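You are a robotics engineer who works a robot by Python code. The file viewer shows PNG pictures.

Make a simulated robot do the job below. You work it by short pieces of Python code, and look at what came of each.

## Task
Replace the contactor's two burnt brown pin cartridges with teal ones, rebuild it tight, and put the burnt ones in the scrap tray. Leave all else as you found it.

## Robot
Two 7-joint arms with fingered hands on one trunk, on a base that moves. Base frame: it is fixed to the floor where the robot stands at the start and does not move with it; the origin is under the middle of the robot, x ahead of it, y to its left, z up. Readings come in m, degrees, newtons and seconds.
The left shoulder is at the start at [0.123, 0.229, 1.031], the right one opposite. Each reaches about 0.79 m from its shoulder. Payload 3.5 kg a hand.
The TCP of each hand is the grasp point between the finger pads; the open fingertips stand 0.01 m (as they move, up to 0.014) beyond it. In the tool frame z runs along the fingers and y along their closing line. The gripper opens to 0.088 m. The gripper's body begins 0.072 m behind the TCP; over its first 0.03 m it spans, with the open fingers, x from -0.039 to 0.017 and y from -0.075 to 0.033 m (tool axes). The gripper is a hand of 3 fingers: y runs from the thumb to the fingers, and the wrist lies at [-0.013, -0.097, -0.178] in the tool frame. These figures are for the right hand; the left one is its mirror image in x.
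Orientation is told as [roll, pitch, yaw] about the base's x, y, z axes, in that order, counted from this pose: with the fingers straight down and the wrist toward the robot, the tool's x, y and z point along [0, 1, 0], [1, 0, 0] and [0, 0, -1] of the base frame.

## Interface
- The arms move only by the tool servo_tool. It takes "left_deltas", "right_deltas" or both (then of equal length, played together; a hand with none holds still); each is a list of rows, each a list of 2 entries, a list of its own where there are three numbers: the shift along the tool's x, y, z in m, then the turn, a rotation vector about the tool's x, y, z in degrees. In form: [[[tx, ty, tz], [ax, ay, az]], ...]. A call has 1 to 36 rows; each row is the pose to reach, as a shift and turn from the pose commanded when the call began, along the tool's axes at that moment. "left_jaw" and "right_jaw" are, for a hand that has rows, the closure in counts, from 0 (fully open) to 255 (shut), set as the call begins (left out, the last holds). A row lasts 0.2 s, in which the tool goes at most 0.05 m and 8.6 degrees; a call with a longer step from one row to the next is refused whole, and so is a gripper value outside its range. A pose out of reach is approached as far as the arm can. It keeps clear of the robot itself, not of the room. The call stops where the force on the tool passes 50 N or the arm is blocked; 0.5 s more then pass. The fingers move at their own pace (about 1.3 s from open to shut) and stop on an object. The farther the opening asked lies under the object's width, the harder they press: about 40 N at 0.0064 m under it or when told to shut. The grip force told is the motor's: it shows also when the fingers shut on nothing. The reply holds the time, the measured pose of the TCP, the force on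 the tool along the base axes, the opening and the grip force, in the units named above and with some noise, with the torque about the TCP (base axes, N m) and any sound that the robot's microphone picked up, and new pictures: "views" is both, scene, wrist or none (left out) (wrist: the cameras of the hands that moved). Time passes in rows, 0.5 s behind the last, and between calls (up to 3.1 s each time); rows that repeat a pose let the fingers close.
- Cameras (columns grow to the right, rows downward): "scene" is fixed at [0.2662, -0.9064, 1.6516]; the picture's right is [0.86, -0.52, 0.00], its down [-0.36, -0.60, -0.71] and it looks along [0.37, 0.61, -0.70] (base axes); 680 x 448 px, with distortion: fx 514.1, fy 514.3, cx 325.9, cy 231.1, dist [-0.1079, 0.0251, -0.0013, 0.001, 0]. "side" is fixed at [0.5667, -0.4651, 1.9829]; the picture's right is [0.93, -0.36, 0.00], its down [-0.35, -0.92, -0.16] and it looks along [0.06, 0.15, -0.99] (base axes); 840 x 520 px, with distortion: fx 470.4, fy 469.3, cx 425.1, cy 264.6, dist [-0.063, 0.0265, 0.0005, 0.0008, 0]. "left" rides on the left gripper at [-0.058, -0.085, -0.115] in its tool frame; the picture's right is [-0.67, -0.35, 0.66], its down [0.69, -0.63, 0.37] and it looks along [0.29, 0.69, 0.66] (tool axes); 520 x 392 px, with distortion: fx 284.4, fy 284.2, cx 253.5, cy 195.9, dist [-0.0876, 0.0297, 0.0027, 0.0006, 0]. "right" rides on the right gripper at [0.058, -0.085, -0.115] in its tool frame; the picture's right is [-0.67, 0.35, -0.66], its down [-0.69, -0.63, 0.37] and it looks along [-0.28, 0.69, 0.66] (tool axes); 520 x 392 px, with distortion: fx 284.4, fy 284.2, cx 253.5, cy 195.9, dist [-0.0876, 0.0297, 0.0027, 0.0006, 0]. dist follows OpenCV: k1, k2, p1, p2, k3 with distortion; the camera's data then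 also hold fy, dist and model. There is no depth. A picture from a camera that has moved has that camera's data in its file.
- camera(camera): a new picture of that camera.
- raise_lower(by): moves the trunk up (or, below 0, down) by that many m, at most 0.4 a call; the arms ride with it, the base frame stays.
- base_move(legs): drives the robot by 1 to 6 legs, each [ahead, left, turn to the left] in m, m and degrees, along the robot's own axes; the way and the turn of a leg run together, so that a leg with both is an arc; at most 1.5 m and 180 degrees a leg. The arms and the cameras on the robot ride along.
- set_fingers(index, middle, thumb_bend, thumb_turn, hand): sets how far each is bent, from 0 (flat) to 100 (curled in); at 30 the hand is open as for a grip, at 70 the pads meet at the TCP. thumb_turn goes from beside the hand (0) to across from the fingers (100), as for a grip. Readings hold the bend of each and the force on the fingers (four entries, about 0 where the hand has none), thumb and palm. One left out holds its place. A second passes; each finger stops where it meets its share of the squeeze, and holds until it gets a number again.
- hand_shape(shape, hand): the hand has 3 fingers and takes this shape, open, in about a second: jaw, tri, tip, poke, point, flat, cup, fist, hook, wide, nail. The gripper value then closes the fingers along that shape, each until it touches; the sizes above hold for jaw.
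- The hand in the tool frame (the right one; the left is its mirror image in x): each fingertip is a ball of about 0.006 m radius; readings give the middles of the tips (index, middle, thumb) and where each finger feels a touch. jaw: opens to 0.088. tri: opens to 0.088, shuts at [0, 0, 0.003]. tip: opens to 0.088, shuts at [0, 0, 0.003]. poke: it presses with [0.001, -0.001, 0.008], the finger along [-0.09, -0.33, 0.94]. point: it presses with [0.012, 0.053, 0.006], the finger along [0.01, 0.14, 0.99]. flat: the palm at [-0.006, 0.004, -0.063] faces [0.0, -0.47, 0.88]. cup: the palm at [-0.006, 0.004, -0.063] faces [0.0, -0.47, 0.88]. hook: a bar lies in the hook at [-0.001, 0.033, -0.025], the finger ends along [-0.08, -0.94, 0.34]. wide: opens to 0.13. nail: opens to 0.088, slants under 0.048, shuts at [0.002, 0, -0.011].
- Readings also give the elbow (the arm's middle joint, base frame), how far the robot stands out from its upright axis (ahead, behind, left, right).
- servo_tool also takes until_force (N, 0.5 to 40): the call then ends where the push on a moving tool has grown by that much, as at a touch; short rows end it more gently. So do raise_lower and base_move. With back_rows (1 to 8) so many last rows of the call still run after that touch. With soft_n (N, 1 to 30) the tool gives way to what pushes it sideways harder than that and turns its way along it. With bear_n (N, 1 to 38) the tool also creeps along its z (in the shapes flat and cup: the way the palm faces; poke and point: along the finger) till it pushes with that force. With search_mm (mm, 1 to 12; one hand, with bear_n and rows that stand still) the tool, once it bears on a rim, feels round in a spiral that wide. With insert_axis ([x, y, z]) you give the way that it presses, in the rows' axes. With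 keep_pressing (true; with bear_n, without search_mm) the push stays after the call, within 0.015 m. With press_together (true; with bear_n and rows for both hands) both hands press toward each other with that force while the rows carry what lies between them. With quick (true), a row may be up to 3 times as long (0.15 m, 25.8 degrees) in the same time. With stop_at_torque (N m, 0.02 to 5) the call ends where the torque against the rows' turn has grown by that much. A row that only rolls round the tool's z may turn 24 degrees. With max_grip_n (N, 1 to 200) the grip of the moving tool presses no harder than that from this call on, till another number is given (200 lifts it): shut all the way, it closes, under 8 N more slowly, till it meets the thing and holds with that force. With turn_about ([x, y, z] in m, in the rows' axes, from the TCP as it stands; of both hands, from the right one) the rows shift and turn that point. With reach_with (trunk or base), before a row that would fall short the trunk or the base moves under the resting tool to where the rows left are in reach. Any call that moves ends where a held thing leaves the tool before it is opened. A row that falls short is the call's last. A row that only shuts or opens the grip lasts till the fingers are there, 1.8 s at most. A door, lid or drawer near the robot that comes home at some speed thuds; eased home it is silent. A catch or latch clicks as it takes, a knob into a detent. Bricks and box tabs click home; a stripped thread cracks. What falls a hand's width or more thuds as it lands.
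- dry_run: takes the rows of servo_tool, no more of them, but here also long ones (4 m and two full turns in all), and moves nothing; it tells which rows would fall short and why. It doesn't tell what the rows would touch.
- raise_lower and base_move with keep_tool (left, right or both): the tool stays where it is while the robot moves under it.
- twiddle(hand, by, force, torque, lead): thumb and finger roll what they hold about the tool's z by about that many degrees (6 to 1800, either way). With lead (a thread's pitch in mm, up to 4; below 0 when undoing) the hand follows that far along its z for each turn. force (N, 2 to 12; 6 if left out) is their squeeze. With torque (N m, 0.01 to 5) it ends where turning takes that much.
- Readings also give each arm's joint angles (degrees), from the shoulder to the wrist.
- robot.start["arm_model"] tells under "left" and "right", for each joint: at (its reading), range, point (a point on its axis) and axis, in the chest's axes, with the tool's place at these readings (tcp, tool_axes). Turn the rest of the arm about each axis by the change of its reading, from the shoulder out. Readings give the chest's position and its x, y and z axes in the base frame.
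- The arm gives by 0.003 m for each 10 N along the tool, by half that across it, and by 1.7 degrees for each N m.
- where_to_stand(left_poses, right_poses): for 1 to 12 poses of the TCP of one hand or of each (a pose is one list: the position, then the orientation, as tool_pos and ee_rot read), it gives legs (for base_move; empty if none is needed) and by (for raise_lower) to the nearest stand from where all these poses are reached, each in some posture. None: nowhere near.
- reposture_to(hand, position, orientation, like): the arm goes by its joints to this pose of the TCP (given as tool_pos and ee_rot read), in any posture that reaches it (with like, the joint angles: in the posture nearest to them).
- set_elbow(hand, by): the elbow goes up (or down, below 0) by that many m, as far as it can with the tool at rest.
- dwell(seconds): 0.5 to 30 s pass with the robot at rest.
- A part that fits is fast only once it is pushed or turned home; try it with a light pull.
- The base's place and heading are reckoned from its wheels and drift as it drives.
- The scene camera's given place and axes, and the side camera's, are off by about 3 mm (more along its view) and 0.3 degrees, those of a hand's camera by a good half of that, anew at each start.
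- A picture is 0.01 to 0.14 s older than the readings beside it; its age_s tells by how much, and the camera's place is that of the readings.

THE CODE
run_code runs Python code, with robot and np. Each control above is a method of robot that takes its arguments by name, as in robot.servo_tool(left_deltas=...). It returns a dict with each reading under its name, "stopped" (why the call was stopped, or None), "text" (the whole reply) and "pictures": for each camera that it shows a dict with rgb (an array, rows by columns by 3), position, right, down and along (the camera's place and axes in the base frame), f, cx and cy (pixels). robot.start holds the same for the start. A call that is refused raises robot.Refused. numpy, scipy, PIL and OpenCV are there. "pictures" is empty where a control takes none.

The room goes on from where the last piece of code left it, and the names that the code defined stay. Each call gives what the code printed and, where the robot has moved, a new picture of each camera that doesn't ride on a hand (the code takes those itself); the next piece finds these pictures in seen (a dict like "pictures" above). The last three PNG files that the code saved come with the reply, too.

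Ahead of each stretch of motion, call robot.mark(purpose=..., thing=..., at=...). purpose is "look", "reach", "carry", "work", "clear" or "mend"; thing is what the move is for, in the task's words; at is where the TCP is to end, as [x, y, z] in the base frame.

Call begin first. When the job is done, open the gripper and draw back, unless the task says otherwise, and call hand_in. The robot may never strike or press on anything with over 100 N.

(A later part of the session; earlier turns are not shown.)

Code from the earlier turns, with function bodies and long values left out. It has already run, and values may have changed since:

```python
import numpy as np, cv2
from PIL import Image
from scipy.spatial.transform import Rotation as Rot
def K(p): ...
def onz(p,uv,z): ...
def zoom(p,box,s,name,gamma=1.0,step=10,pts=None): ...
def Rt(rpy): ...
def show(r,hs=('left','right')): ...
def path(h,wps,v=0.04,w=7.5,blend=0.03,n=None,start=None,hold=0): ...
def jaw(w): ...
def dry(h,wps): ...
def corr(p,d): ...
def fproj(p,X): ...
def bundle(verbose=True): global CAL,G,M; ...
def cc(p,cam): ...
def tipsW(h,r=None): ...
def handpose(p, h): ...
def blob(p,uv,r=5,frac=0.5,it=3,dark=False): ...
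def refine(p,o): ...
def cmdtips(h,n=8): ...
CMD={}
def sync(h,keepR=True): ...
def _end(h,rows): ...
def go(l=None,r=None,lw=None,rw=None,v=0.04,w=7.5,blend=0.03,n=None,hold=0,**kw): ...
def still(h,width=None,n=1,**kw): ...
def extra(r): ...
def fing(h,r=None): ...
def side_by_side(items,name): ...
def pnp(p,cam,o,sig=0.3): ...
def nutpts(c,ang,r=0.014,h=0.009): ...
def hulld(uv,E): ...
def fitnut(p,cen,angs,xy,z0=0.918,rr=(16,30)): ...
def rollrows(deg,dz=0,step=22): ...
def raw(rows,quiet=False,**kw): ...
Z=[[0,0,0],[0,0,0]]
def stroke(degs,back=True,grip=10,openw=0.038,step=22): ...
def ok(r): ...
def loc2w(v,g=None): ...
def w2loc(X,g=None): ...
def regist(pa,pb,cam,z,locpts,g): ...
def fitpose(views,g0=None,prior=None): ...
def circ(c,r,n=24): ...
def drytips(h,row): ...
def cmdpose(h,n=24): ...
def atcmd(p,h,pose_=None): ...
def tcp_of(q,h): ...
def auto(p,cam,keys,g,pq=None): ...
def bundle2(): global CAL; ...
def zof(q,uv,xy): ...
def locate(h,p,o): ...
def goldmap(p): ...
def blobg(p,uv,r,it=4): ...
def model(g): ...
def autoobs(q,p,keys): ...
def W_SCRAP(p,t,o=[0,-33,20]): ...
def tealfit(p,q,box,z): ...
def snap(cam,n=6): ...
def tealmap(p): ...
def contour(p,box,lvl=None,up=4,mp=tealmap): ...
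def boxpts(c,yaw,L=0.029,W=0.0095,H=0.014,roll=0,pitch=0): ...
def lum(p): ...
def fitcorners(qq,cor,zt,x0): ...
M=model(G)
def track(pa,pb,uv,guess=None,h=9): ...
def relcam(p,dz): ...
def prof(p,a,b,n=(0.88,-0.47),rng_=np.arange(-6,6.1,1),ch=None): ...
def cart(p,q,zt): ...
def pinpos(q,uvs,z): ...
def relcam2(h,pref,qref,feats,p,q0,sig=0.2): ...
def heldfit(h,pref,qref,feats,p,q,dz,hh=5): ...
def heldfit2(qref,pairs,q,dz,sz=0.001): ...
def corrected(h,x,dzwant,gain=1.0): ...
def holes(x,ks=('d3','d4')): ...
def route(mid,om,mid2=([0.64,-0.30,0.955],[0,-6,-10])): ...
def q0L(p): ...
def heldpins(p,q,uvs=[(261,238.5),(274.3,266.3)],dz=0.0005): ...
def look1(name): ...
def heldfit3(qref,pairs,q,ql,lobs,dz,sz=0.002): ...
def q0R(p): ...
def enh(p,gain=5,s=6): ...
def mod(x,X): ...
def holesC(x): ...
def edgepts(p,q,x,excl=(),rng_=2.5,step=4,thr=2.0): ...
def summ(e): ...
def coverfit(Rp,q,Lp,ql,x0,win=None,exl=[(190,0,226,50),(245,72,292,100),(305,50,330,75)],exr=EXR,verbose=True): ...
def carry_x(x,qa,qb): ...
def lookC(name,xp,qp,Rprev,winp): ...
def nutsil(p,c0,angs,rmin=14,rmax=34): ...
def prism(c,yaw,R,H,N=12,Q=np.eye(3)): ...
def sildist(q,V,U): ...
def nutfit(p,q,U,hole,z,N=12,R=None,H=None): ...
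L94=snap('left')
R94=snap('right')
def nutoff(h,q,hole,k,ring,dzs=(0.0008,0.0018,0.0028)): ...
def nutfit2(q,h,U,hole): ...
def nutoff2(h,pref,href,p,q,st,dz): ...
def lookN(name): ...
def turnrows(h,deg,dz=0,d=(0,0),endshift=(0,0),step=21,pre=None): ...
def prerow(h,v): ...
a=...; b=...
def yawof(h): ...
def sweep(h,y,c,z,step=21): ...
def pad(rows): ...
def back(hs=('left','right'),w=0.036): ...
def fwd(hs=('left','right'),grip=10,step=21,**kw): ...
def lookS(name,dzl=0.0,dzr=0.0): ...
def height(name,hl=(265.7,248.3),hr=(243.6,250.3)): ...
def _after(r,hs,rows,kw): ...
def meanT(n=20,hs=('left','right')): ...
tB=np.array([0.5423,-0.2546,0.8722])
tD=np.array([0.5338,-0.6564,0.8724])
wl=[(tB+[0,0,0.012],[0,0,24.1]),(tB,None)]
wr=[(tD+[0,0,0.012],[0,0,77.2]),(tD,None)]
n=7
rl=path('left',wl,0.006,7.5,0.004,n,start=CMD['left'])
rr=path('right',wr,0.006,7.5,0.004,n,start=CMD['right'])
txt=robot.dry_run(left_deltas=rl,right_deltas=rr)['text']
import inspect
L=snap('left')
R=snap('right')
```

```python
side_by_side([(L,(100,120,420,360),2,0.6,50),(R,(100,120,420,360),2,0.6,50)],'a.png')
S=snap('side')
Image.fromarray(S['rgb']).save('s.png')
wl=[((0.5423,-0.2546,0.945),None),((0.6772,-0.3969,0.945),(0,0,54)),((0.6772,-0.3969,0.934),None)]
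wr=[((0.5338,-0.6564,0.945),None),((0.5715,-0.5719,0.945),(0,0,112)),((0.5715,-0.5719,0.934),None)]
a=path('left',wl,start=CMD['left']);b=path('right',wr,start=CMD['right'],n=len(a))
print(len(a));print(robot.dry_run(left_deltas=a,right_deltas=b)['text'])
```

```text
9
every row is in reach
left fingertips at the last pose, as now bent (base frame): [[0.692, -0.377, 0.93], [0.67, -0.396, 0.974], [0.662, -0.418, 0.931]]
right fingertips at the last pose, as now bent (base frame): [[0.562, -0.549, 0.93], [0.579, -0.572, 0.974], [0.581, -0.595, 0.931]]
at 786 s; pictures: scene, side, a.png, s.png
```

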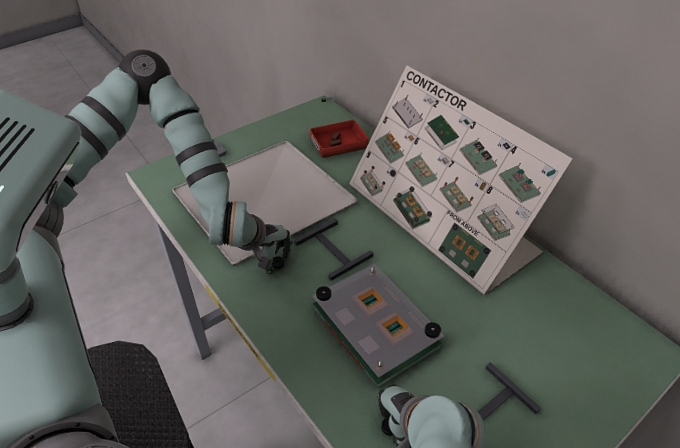

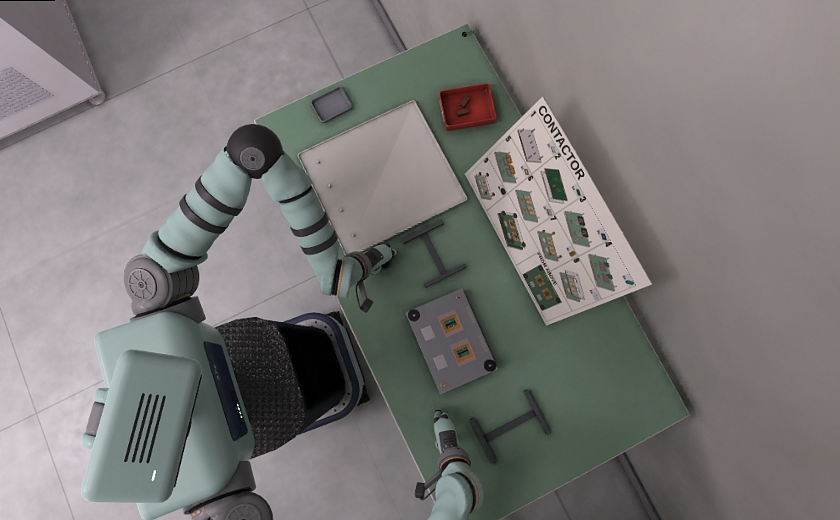

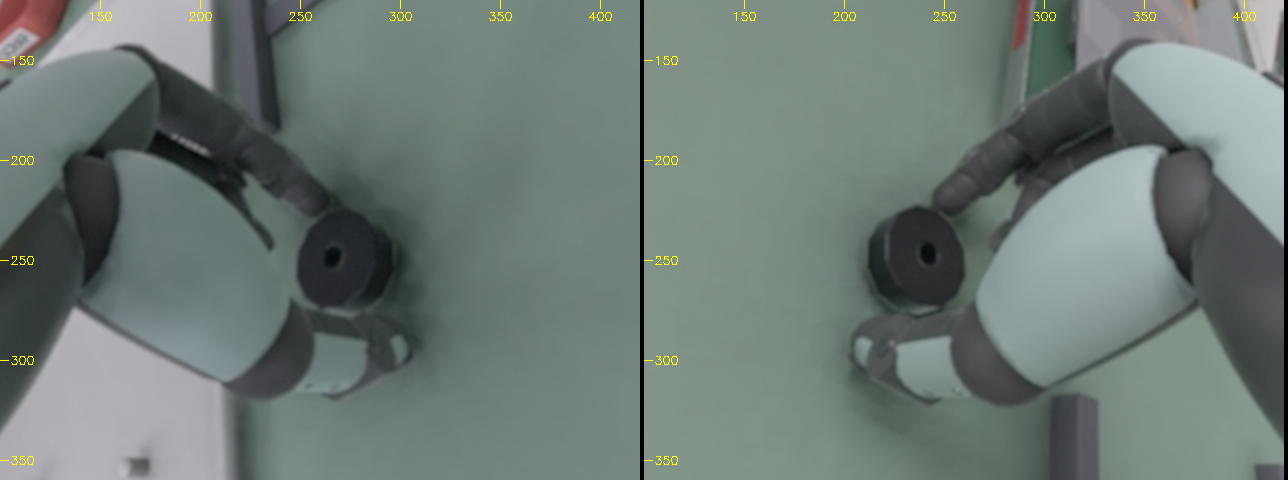

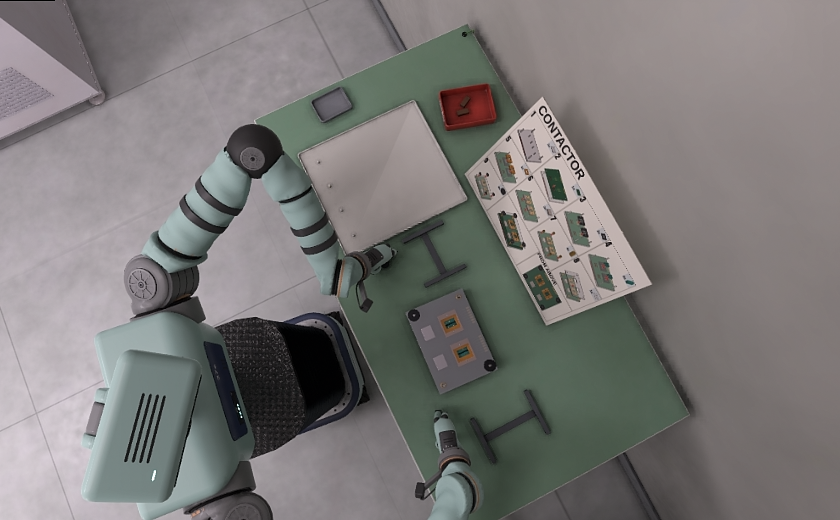

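```python
robot.mark(purpose='reach',thing='last two cover nuts',at=[0.5423,-0.2546,0.8722])
pr=prerow('right',CMD['right'][1]@np.array([0,0.0012,0]))
r=raw({'left':[Z,Z,Z],'right':[pr,pr,pr]},left_jaw=255,right_jaw=255,max_grip_n=10)
fing('left');fing('right')
good=all(0.019<r[h+'_gripper_width']<0.027 for h in('left','right')) and ok(r)
print(good)
L110,R110=lookS('110')
```

```text
t 787.0 stopped: None
  left [0.5436, -0.2551, 0.8716] [-0.2, -0.1, 23.9] F [-0.2, -0.3, -0.1] T [-0.06, 0.02, -0.02] w 0.0194 g 10.0 q [117.1, 54.0, -118.9, 125.1, 78.9, -83.3, 154.7]
  right [0.5348, -0.6553, 0.8716] [0.1, 0.0, 77.5] F [0.2, -0.6, -0.9] T [0.02, -0.05, 0.0] w 0.0203 g 9.6 q [67.2, 80.9, -65.6, 106.6, 131.2, -57.9, -34.0]
   >> left_mean force: [0.41, -0.13, 0.21]
   >> left_touch: [[-0.0002, 0.0116, 0.0037], -, [-0.0015, -0.0149, 0.0027]]
   >> right_mean force: [-0.18, 0.45, 0.29]
   >> right_touch: [[0.0003, 0.0117, 0.0035], -, [0.0009, -0.014, 0.0028]]
   left tips [[0.0, 0.0138, 0.0044], [0.0073, -0.0026, -0.0411], [0.0002, -0.0195, 0.0029]] ff [7.4, 0.1, 0.1, 0.0, 7.4, 0.0] bend [62.0, 94.0, 59.0, 100.0]
   right tips [[-0.0002, 0.0149, 0.0044], [-0.0065, -0.0031, -0.0403], [0.0, -0.019, 0.0031]] ff [4.1, 0.1, 0.0, 0.1, 4.2, 0.0] bend [61.0, 94.0, 60.0, 100.0]
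True
at 787 s; pictures: scene, side, a.png
```

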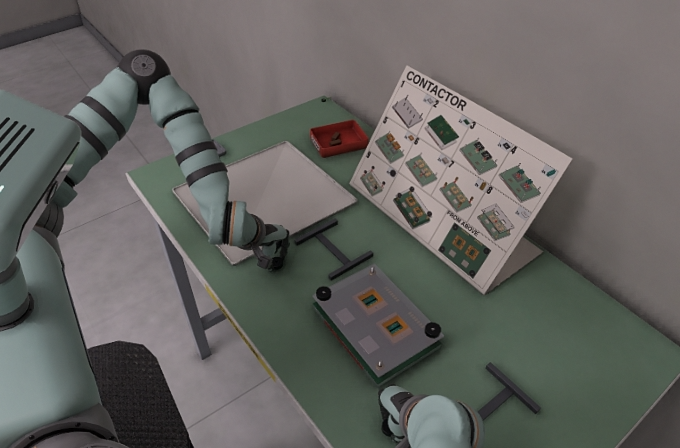

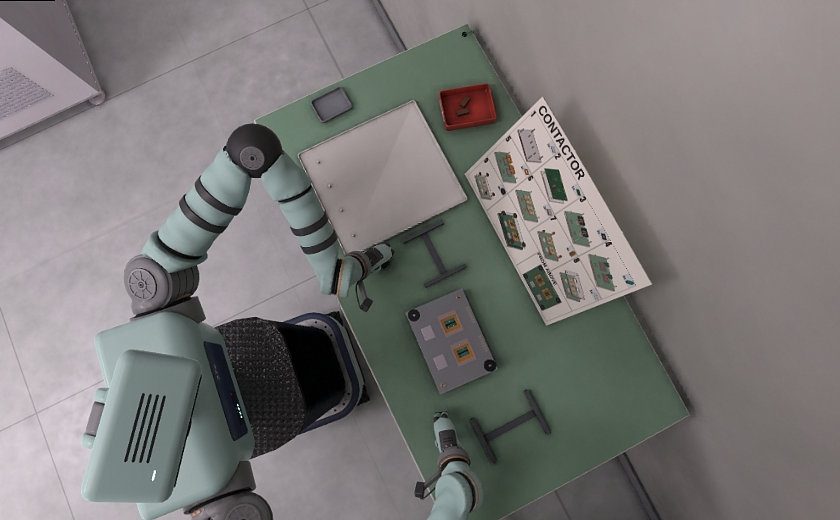

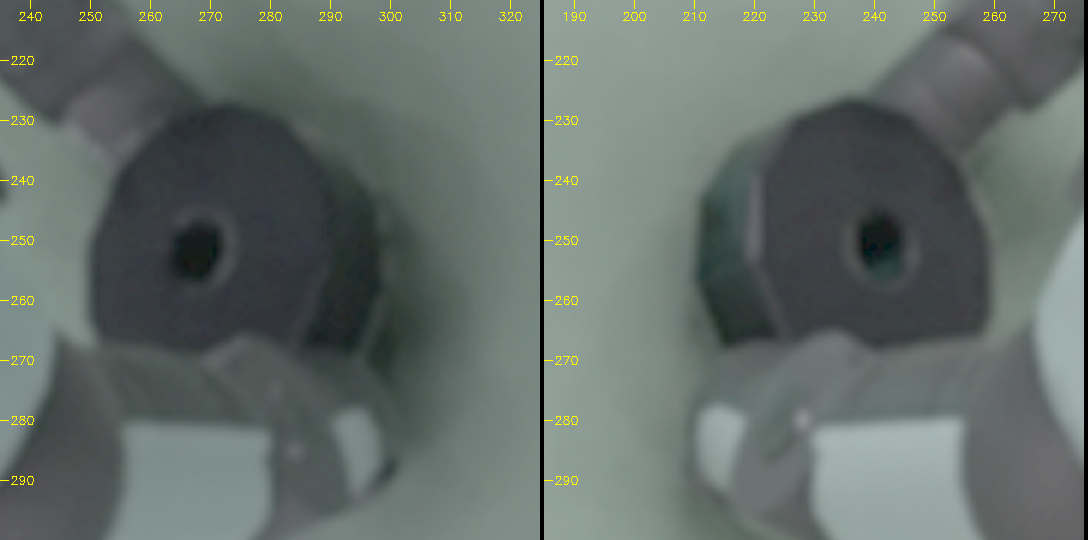

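```python
robot.mark(purpose='carry',thing='last two cover nuts',at=[0.6772,-0.3969,0.934])
pl=CMD['left'][0];prr=CMD['right'][0]
ol=Rt((0,0,54))@np.array([0,-0.0016,0]);orr=Rt((0,0,112))@np.array([0,-0.001,0])
Bx=M['B'][:2]-ol[:2];Dx=M['D'][:2]-orr[:2]
wl=[((pl[0],pl[1],0.948),None),((Bx[0],Bx[1],0.948),(0,0,54)),((Bx[0],Bx[1],0.934),None)]
wr=[((prr[0],prr[1],0.948),None),((Dx[0],Dx[1],0.948),(0,0,112)),((Dx[0],Dx[1],0.934),None)]
r=go(l=wl,r=wr,v=0.03,blend=0.02,max_grip_n=10)
fing('left');fing('right')
L111=snap('left');R111=snap('right')
ks=['rB','rA','rC','rD','d1','d2','d3','d4','brdB','brdD','p1','p4','p7','q1','q4','q7']
zoom(L111,(130,60,430,360),3,'a.png',0.6,20,fproj(cc(atcmd(L111,'left'),'left'),np.array([M[k] for k in ks])))
zoom(R111,(130,60,430,360),3,'b.png',0.6,20,fproj(cc(atcmd(R111,'right'),'right'),np.array([M[k] for k in ks])))
for h,p in(('left',L111),('right',R111)):
    print(h,{k:fproj(cc(atcmd(p,h),h),M[k])[0].round(1).tolist() for k in M})
```

```text
t 789.7 stopped: None
  left [0.6791, -0.3967, 0.9352] [0.0, 0.0, 53.6] F [-0.3, 0.5, -0.5] T [0.03, -0.03, 0.0] w 0.0196 g 10.2 q [120.8, 16.3, -113.3, 59.7, 124.9, -99.1, 148.5]
  right [0.5708, -0.5704, 0.9335] [0.0, -0.3, 112.0] F [0.2, 0.3, -0.5] T [0.01, -0.04, -0.01] w 0.0218 g 9.6 q [83.1, 59.8, -64.9, 86.3, 151.4, -92.6, -44.7]
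   >> left_touch: [[0.0002, 0.0116, 0.0028], -, [0.0003, -0.0152, 0.001]]
   >> right_touch: [[0.0013, 0.012, 0.0035], -, [0.0008, -0.0141, 0.0018]]
   cmd {'left': array([ 0.6781, -0.3956,  0.934 ]), 'right': array([ 0.5711, -0.571 ,  0.934 ])}
   left tips [[-0.0002, 0.0138, 0.0027], [0.0065, -0.0018, -0.0503], [-0.0005, -0.0187, 0.0023]] ff [10.1, 0.0, 0.0, 0.0, 10.0, 0.0] bend [62.0, 100.0, 59.0, 100.0]
   right tips [[0.0014, 0.0147, 0.0033], [-0.0065, -0.0014, -0.0493], [0.0008, -0.0183, 0.0023]] ff [9.3, 0.0, 0.0, 0.0, 9.4, 0.0] bend [62.0, 100.0, 59.0, 100.0]
left {'A': [225.1, 467.3], 'B': [288.5, 259.2], 'C': [5572.0, 2085.2], 'D': [805382.9, 1203257.0], 'd1': [329.3, 357.1], 'd2': [409.4, 399.3], 'd3': [510.2, 455.4], 'd4': [962.0, 762.3], 'brdA': [247.3, 459.6], 'brdD': [151645.0, 208384.1], 'p1': [370.5, 266.5], 'q1': [531.3, 306.8], 'p2': [380.3, 269.0], 'q2': [551.8, 312.1], 'p3': [390.7, 271.6], 'q3': [574.7, 318.2], 'p4': [401.5, 274.2], 'q4': [601.0, 325.3], 'p5': [412.9, 277.1], 'q5': [631.8, 333.8], 'p6': [424.8, 280.0], 'q6': [669.3, 344.4], 'p7': [437.4, 283.1], 'q7': [716.7, 358.1], 'brdC': [3083.8, 985.9], 'brdB': [310.3, 244.8], 's2nr': [1293.8, 1207.4], 's2fr': [917.1, 580.2], 'sh1': [319.1, 448.3], 'sh2': [381.1, 500.5], 'sh3': [308.1, 503.9], 'rA': [245.1, 459.6], 'rB': [302.9, 264.6], 'rC': [2906.1, 1177.2], 'rD': [97912.4, 137899.7]}
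right {'A': [326.6, 170.8], 'B': [379.4, 263.0], 'C': [316.2, 413.5], 'D': [219.5, 258.9], 'd1': [334.6, 247.7], 'd2': [319.6, 269.9], 'd3': [304.6, 291.8], 'd4': [280.8, 326.0], 'brdA': [296.5, 169.6], 'brdD': [156.6, 262.7], 'p1': [343.7, 295.5], 'q1': [317.2, 347.0], 'p2': [341.9, 299.1], 'q2': [314.4, 352.3], 'p3': [340.0, 302.8], 'q3': [311.5, 357.7], 'p4': [338.1, 306.6], 'q4': [308.6, 363.4], 'p5': [336.0, 310.5], 'q5': [305.5, 369.2], 'p6': [334.0, 314.6], 'q6': [302.3, 375.3], 'p7': [331.8, 318.8], 'q7': [299.0, 381.6], 'brdC': [272.6, 443.2], 'brdB': [357.8, 274.6], 's2nr': [251.5, 307.8], 's2fr': [281.9, 356.3], 'sh1': [305.9, 213.9], 'sh2': [291.8, 228.0], 'sh3': [292.9, 193.5], 'rA': [314.8, 176.9], 'rB': [366.3, 266.1], 'rC': [297.1, 410.1], 'rD': [205.0, 264.3]}
at 790 s; pictures: scene, side, a.png, b.png
```

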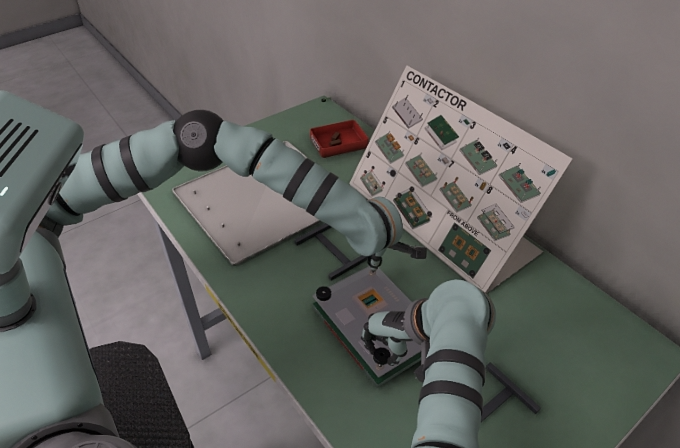

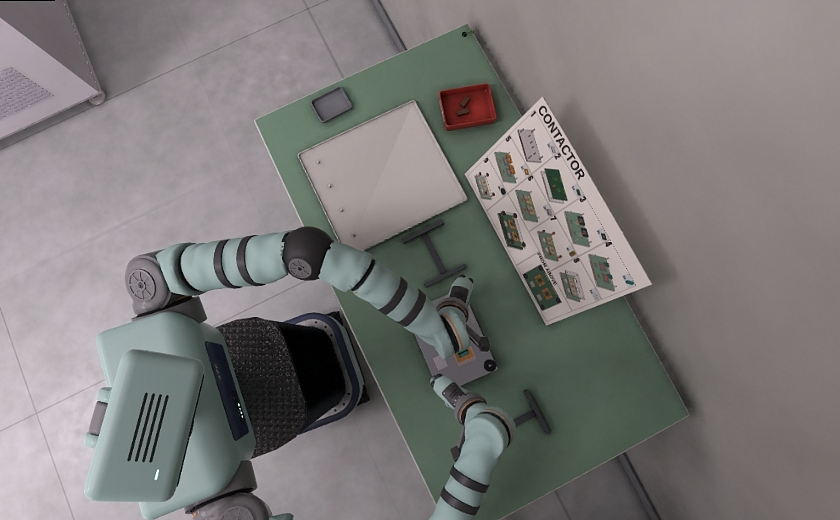

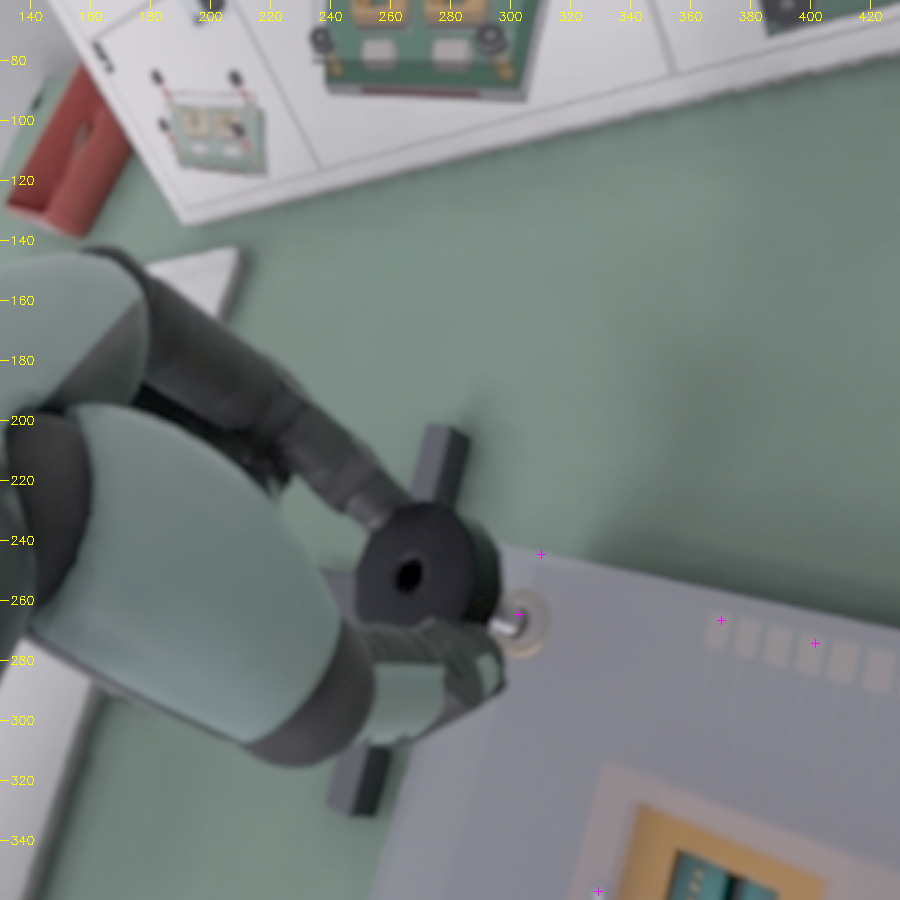

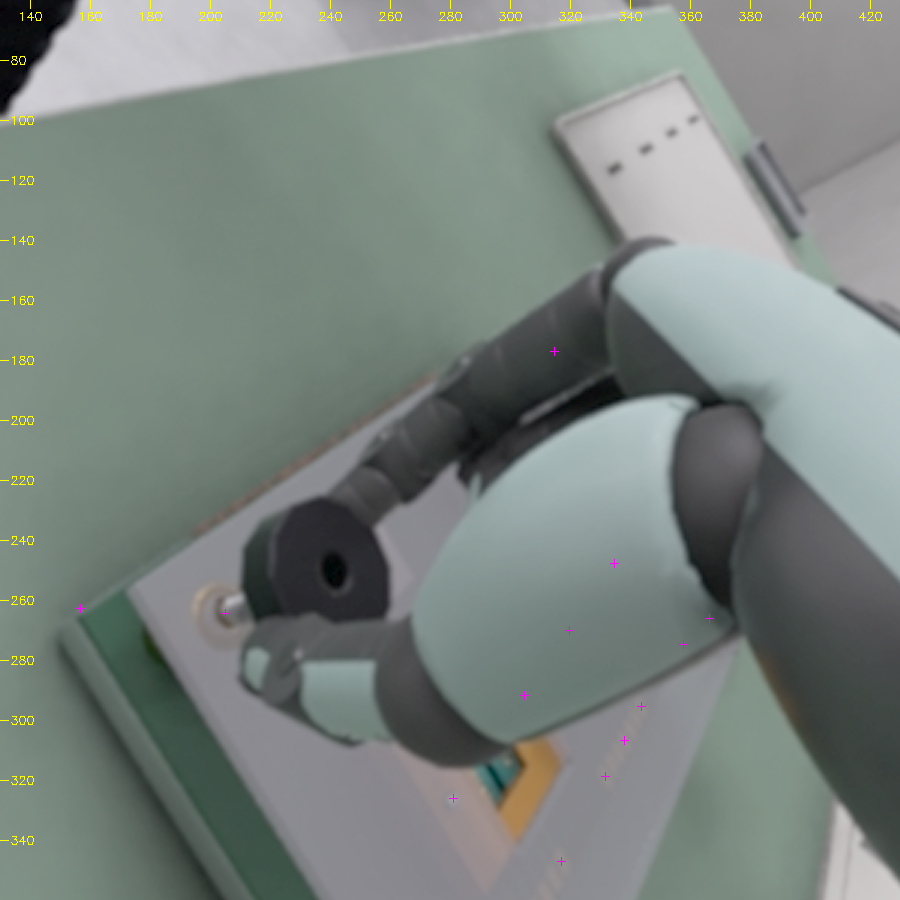

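```python
def enh(p,box,lo=None,hi=None):
    q=dict(p);a=p['rgb'].astype(float);x0,y0,x1,y1=box;sub=a[y0:y1,x0:x1]
    lo=np.percentile(sub,1) if lo is None else lo;hi=np.percentile(sub,99.5) if hi is None else hi
    q['rgb']=np.clip((a-lo)/(hi-lo)*255,0,255).astype(np.uint8);return q
side_by_side([(enh(L111,(245,220,325,290)),(245,220,325,290),9,0.6,5),(enh(R111,(185,220,265,290)),(185,220,265,290),9,0.6,5)],'a.png')
side_by_side([(enh(L111,(355,255,455,305)),(355,255,455,305),8,1,10),(enh(L111,(310,335,360,385)),(310,335,360,385),8,1,10)],'b.png')
side_by_side([(enh(R111,(280,285,360,391)),(280,285,360,391),7,1,10),(enh(R111,(140,240,210,300)),(140,240,210,300),8,1,10)],'c.png')
```

```text
at 790 s; pictures: a.png, b.png, c.png
```

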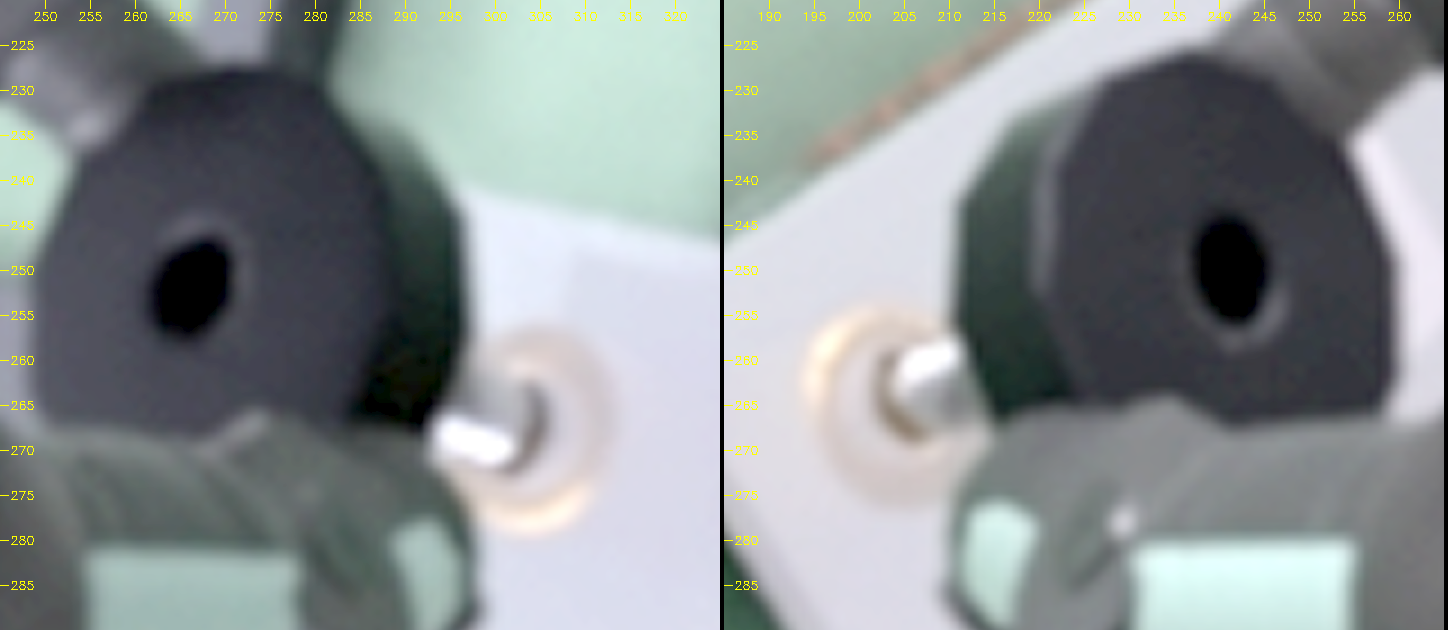

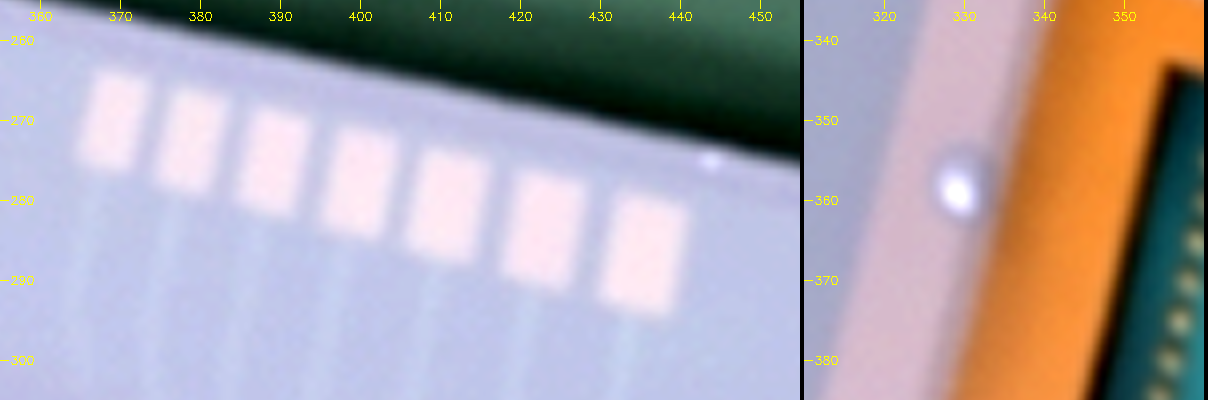

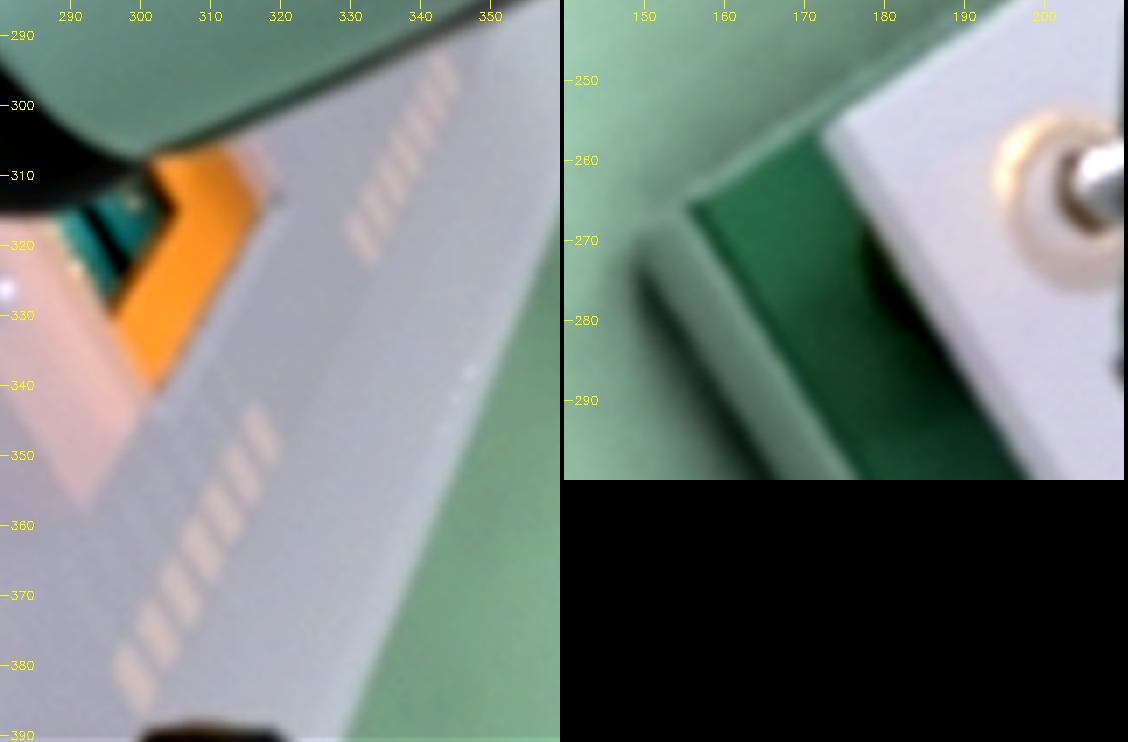

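```python
oL={'rB':(303.7,267.6),'p1':(369.3,270.3),'p3':(389.2,275.3),'p5':(411,280.7),'p7':(435.3,287),'d1':(329.3,358.2),'brdB':(308.7,247.7)}
oR={'rD':(203.7,265.4),'d4':(280.8,326.2),'brdD':(155.8,265.6),'p1':(343.5,296),'p7':(331.7,319.3),'q1':(317.5,347),'q4':(308.8,363.5),'q7':(299,382)}
qL,eL,bL=locate('left',L111,oL);qR,eR,bR=locate('right',R111,oR)
for h,q,e,hole,ring,k in(('left',qL,eL,(266.9,251.2),oL['rB'],'B'),('right',qR,eR,(241.6,250.4),oR['rD'],'D')):
    z=CMD[h][0][2]+e[2]
    print(h,{kk:(fproj(q,M[kk])[0]-np.array(v)).round(1).tolist() for kk,v in (oL if h=='left' else oR).items()})
    for dz in(0,0.001,0.002):
        n=onz(q,hole,z+dz);s=onz(q,ring,0.900)
        print(h,dz,'nut',n.round(4),'ring',s.round(4),'stud',M[k][:2].round(4),'need',(s-n)[:2].round(4),'nut in tool',(CMD[h][1].T@(n-CMD[h][0]-e)).round(4))
```

```text
pnp [-0.0009 -0.0023 -0.0024  0.0008  0.0022 -0.0023] 1.39
true-cmd [ 0.0017 -0.0011  0.0028] [-0.18  0.02 54.01]
pnp [ 0.0007 -0.0008 -0.0001 -0.0002  0.0003  0.0064] 1.09
true-cmd [-0.0004  0.0005  0.0008] [  0.24  -0.11 111.75]
left {'rB': [-0.8, 0.1], 'p1': [0.1, -0.5], 'p3': [0.1, -0.4], 'p5': [0.1, -0.2], 'p7': [-0.2, -0.3], 'd1': [-0.5, 1.0], 'brdB': [1.4, 0.1]}
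left 0 nut [ 0.6788 -0.3969  0.9368] ring [ 0.6774 -0.3974  0.9   ] stud [ 0.6772 -0.3969] need [-0.0014 -0.0005] nut in tool [ 0.0007 -0.0007  0.    ]
left 0.001 nut [ 0.6788 -0.3978  0.9378] ring [ 0.6774 -0.3974  0.9   ] stud [ 0.6772 -0.3969] need [-0.0014  0.0004] nut in tool [ 0.0002 -0.0014 -0.001 ]
left 0.002 nut [ 0.6788 -0.3987  0.9388] ring [ 0.6774 -0.3974  0.9   ] stud [ 0.6772 -0.3969] need [-0.0014  0.0013] nut in tool [-0.0003 -0.0022 -0.002 ]
right {'rD': [0.5, 0.4], 'd4': [-0.3, 0.6], 'brdD': [0.1, -1.1], 'p1': [0.1, -0.5], 'p7': [-0.0, -0.3], 'q1': [-0.4, 0.3], 'q4': [-0.2, 0.3], 'q7': [0.1, 0.1]}
right 0 nut [ 0.5713 -0.5699  0.9348] ring [ 0.5711 -0.5721  0.9   ] stud [ 0.5715 -0.5719] need [-0.0002 -0.0022] nut in tool [-0.0008  0.0003 -0.    ]
right 0.001 nut [ 0.5711 -0.5708  0.9358] ring [ 0.5711 -0.5721  0.9   ] stud [ 0.5715 -0.5719] need [ 0.     -0.0013] nut in tool [-0.0002 -0.0005 -0.001 ]
right 0.002 nut [ 0.5709 -0.5717  0.9368] ring [ 0.5711 -0.5721  0.9   ] stud [ 0.5715 -0.5719] need [ 0.0002 -0.0004] nut in tool [ 0.0003 -0.0012 -0.002 ]
at 790 s; pictures: none, as the robot has not moved
```

```python
UL=nutsil(L111,(272,251),np.r_[np.arange(-95,-80,6),np.arange(-50,20,7),np.arange(165,215,7)],14,30)
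UR=nutsil(R111,(236,251),np.r_[np.arange(-20,25,7),np.arange(165,275,7)],14,30)
xl=nutfit2(qL,'left',UL,np.array((266.9,251.2)));xr=nutfit2(qR,'right',UR,np.array((241.6,250.4)))
print(xl[:3].round(4),onz(qL,oL['rB'],0.9).round(4));print(xr[:3].round(4),onz(qR,oR['rD'],0.9).round(4))
def pts(q,x,Rr): return fproj(q,prism(x[:3],x[3],0.0137,0.0088,12,Rot.from_rotvec(Rr[:,1]*x[4]).as_matrix()))
side_by_side([(L111,(235,210,325,300),7,0.5,10,np.r_[UL,pts(qL,xl,bL)]),(R111,(185,210,275,300),7,0.5,10,np.r_[UR,pts(qR,xr,bR)])],'a.png')
```

```text
left [ 0.0002 -0.0015 -0.001 ] yaw 26.1 tilt about pinch 1.0 cost 4.8
right [ 0.0009 -0.002  -0.003 ] yaw 20.0 tilt about pinch 1.3 cost 1.8
[ 0.6788 -0.3978  0.9378] [ 0.6774 -0.3974  0.9   ]
[ 0.5706 -0.5727  0.9378] [ 0.5711 -0.5721  0.9   ]
at 790 s; pictures: a.png
```

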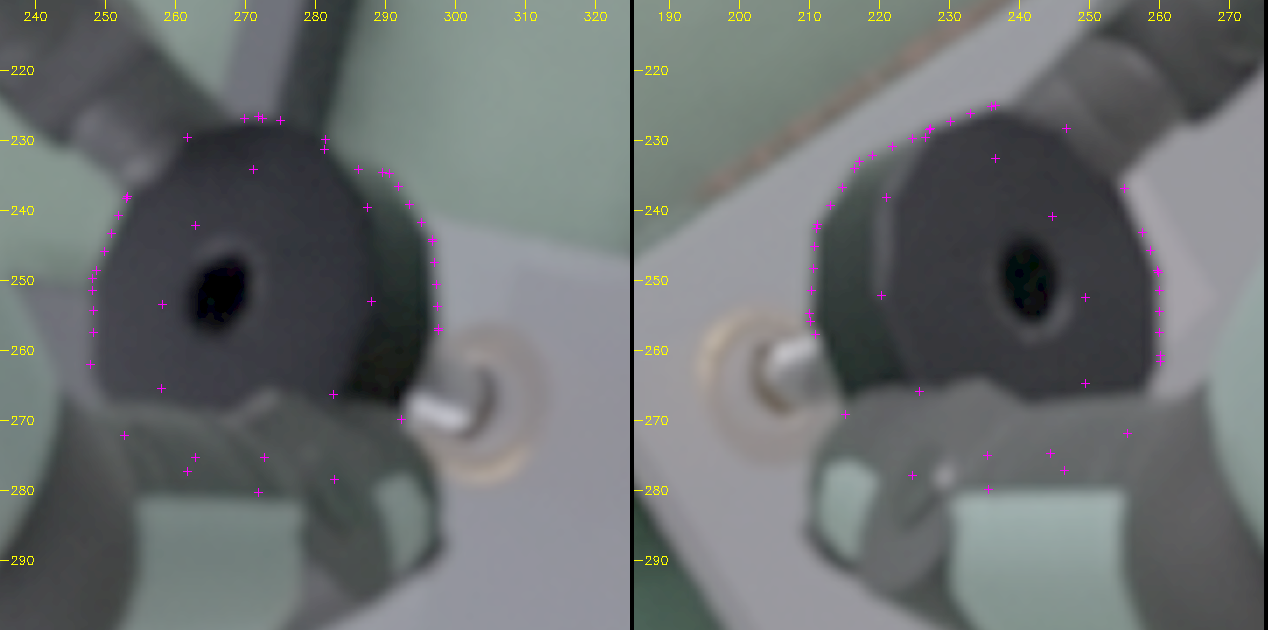

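```python
robot.mark(purpose='carry',thing='last two cover nuts',at=[0.677,-0.395,0.926])
pl=CMD['left'][0]+[-0.0010,0.0004,0];prr=CMD['right'][0]+[0.0001,-0.0003,0]
r=go(l=[((pl[0],pl[1],0.926),None)],r=[((prr[0],prr[1],0.927),None)],n=3,max_grip_n=10)
L112=snap('left');R112=snap('right')
FB=[(oL[k],M[k][2]) for k in('p1','p3','p5','p7','d1')]+[((355.5,343),0.893),((343,327.5),0.893)]
FD=[(oR[k],M[k][2]) for k in('d4','brdD','q1','q7','p7')]+[((173.5,255.5),0.902),((296,330),0.893)]
def qguess(p,h,e):
    q=cc(atcmd(p,h,(CMD[h][0]+e,CMD[h][1])),h);return q
qL2=relcam2('left',L111,qL,FB[:5],L112,qguess(L112,'left',eL));qR2=relcam2('right',R111,qR,FD[:6],R112,qguess(R112,'right',eR))
stB=onz(qL,oL['rB'],0.9);stD=onz(qR,oR['rD'],0.9)
for dz in(0.001,0.0015): nutoff2('left',L111,(266.9,251.2),L112,qL2,stB,dz)
for dz in(0.0015,0.002,0.003): nutoff2('right',R111,(241.6,250.4),R112,qR2,stD,dz)
side_by_side([(L112,(235,210,325,300),7,0.5,10,fproj(qL2,np.array([stB]))),(R112,(185,210,275,300),7,0.5,10,fproj(qR2,np.array([stD])))],'a.png')
```

```text
t 790.8 stopped: None
  left [0.6773, -0.3969, 0.9266] [0.0, 0.0, 53.6] F [0.4, 0.8, -0.4] T [-0.01, 0.0, 0.0] w 0.0196 g 10.4 q [120.1, 16.2, -113.7, 60.4, 124.0, -98.2, 149.1]
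  right [0.5717, -0.5716, 0.928] [0.0, -0.3, 112.0] F [0.0, -0.4, -1.2] T [0.0, 0.0, 0.01] w 0.0213 g 10.1 q [82.3, 59.5, -64.8, 86.2, 150.7, -92.0, -45.3]
   >> left_touch: [[-0.0004, 0.0107, 0.0022], -, [0.0005, -0.015, 0.0025]]
   >> right_touch: [[0.0, 0.0114, 0.0027], -, [0.0007, -0.0137, 0.0017]]
   cmd {'left': array([ 0.6771, -0.3952,  0.926 ]), 'right': array([ 0.5712, -0.5713,  0.927 ])}
tcp [ 0.6785 -0.3964  0.9275] [ 0.01  0.01 53.95] res [0.  0.1 0.  0.1 0. ]
tcp [ 0.5706 -0.5708  0.9275] [  0.22  -0.13 111.69] res [0.  0.2 0.1 0.2 0.2 0.1]
left hole [266.87 251.22] nut-stud [ 0.0001 -0.0001] top z 0.9285
left hole [266.87 251.22] nut-stud [ 0.0001 -0.0005] top z 0.929
right hole [241.77 250.34] nut-stud [-0.0002  0.0007] top z 0.929
right hole [241.77 250.34] nut-stud [-0.0003  0.0002] top z 0.9295
right hole [241.77 250.34] nut-stud [-0.0005 -0.0007] top z 0.9305
at 791 s; pictures: scene, side, a.png
```

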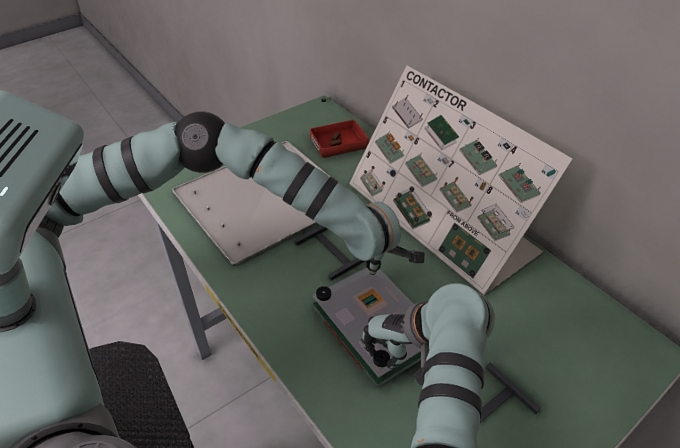

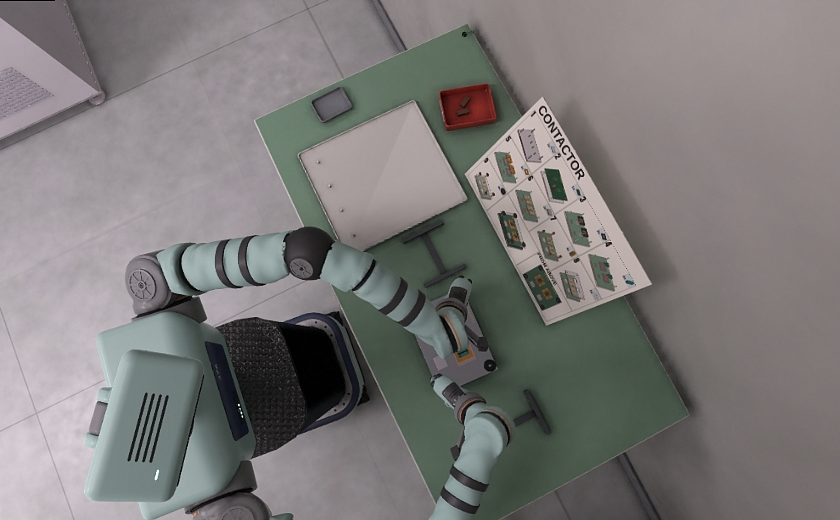

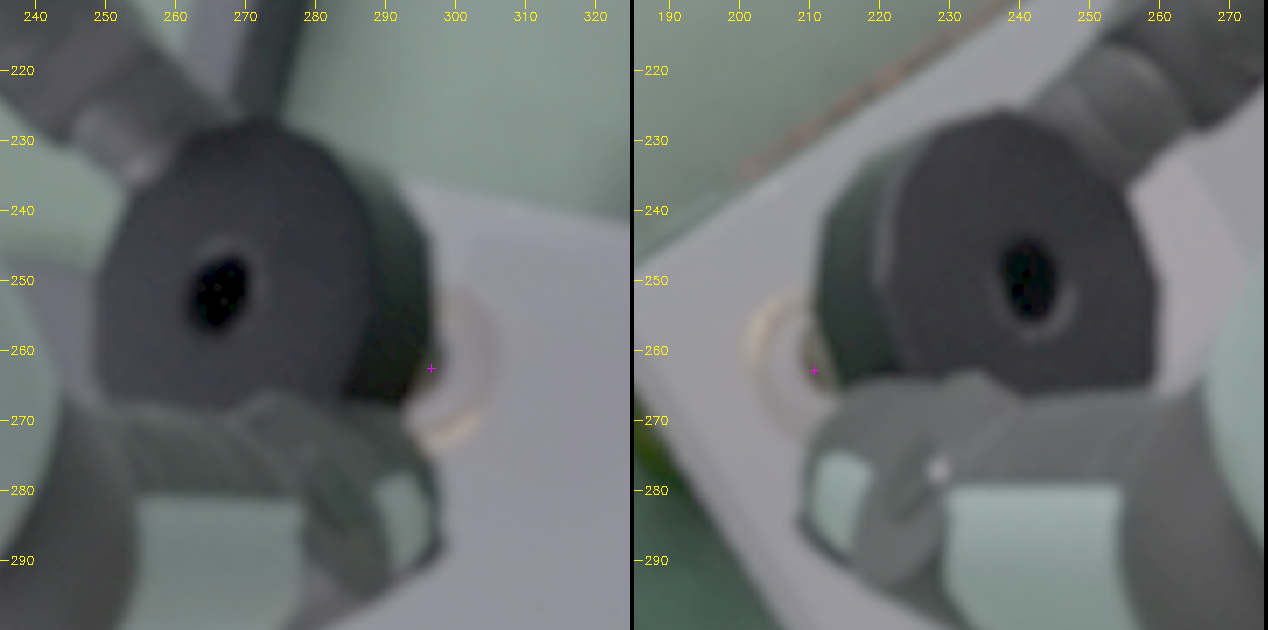

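```python
robot.mark(purpose='carry',thing='last two cover nuts',at=[0.677,-0.395,0.918])
pl=CMD['left'][0];prr=CMD['right'][0]
r=go(l=[((pl[0],pl[1],0.9175),None)],r=[((prr[0],prr[1],0.9177),None)],n=6,until_force=2.5,max_grip_n=10)
L113=snap('left');R113=snap('right')
qL3=relcam2('left',L111,qL,FB[:5],L113,qguess(L113,'left',eL*[1,1,.5]));qR3=relcam2('right',R111,qR,FD[:6],R113,qguess(R113,'right',eR))
for dz in(0.001,0.0015): nutoff2('left',L111,(266.9,251.2),L113,qL3,stB,dz)
for dz in(0.0015,0.002,0.003): nutoff2('right',R111,(241.6,250.4),R113,qR3,stD,dz)
side_by_side([(L113,(235,210,325,300),7,0.5,10,fproj(qL3,np.array([stB]))),(R113,(185,210,275,300),7,0.5,10,fproj(qR3,np.array([stD])))],'a.png')
```

```text
t 792.6 stopped: stopped in row 6 (right hand): the force on the tool changed by as much as was asked; the commanded pose now lies on the row's line, as far along as the tool got
  left [0.6777, -0.397, 0.9183] [0.0, -0.1, 53.6] F [1.9, 0.9, -1.4] T [0.0, -0.02, 0.02] w 0.0184 g 9.6 q [119.4, 15.9, -113.9, 60.5, 123.2, -97.6, 149.5]
  right [0.5713, -0.5712, 0.9195] [0.0, -0.3, 112.0] F [-0.6, 1.3, -0.6] T [0.0, -0.01, -0.01] w 0.0208 g 9.8 q [81.4, 59.0, -64.8, 85.9, 149.8, -91.4, -46.1]
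   >> left_touch: [[-0.0001, 0.0126, 0.0034], -, [-0.0014, -0.0136, 0.0019]]
   >> right_touch: [[-0.0004, 0.0125, 0.0028], -, [0.0012, -0.0131, 0.0019]]
   >> stopped in row 6 (right hand): the force on the tool changed by as much as was asked; the commanded pose now lies on the row's line, as far along as the tool got
   cmd {'left': array([ 0.6767, -0.3957,  0.9186]), 'right': array([ 0.5714, -0.5714,  0.9189])}
tcp [ 0.6781 -0.3958  0.9195] [-0.01 -0.05 54.07] res [0.1 0.  0.3 0.1 0. ]
tcp [ 0.5715 -0.5706  0.9187] [  0.25  -0.16 111.68] res [0.  0.1 0.  0.3 0.2 0.1]
left hole [267.51 249.67] nut-stud [0.0006 0.0005] top z 0.9205
left hole [267.51 249.67] nut-stud [0.0006 0.    ] top z 0.921
right hole [242.85 249.01] nut-stud [0.0005 0.002 ] top z 0.9202
right hole [242.85 249.01] nut-stud [0.0004 0.0016] top z 0.9207
right hole [242.85 249.01] nut-stud [0.0002 0.0007] top z 0.9217
at 793 s; pictures: scene, side, a.png
```

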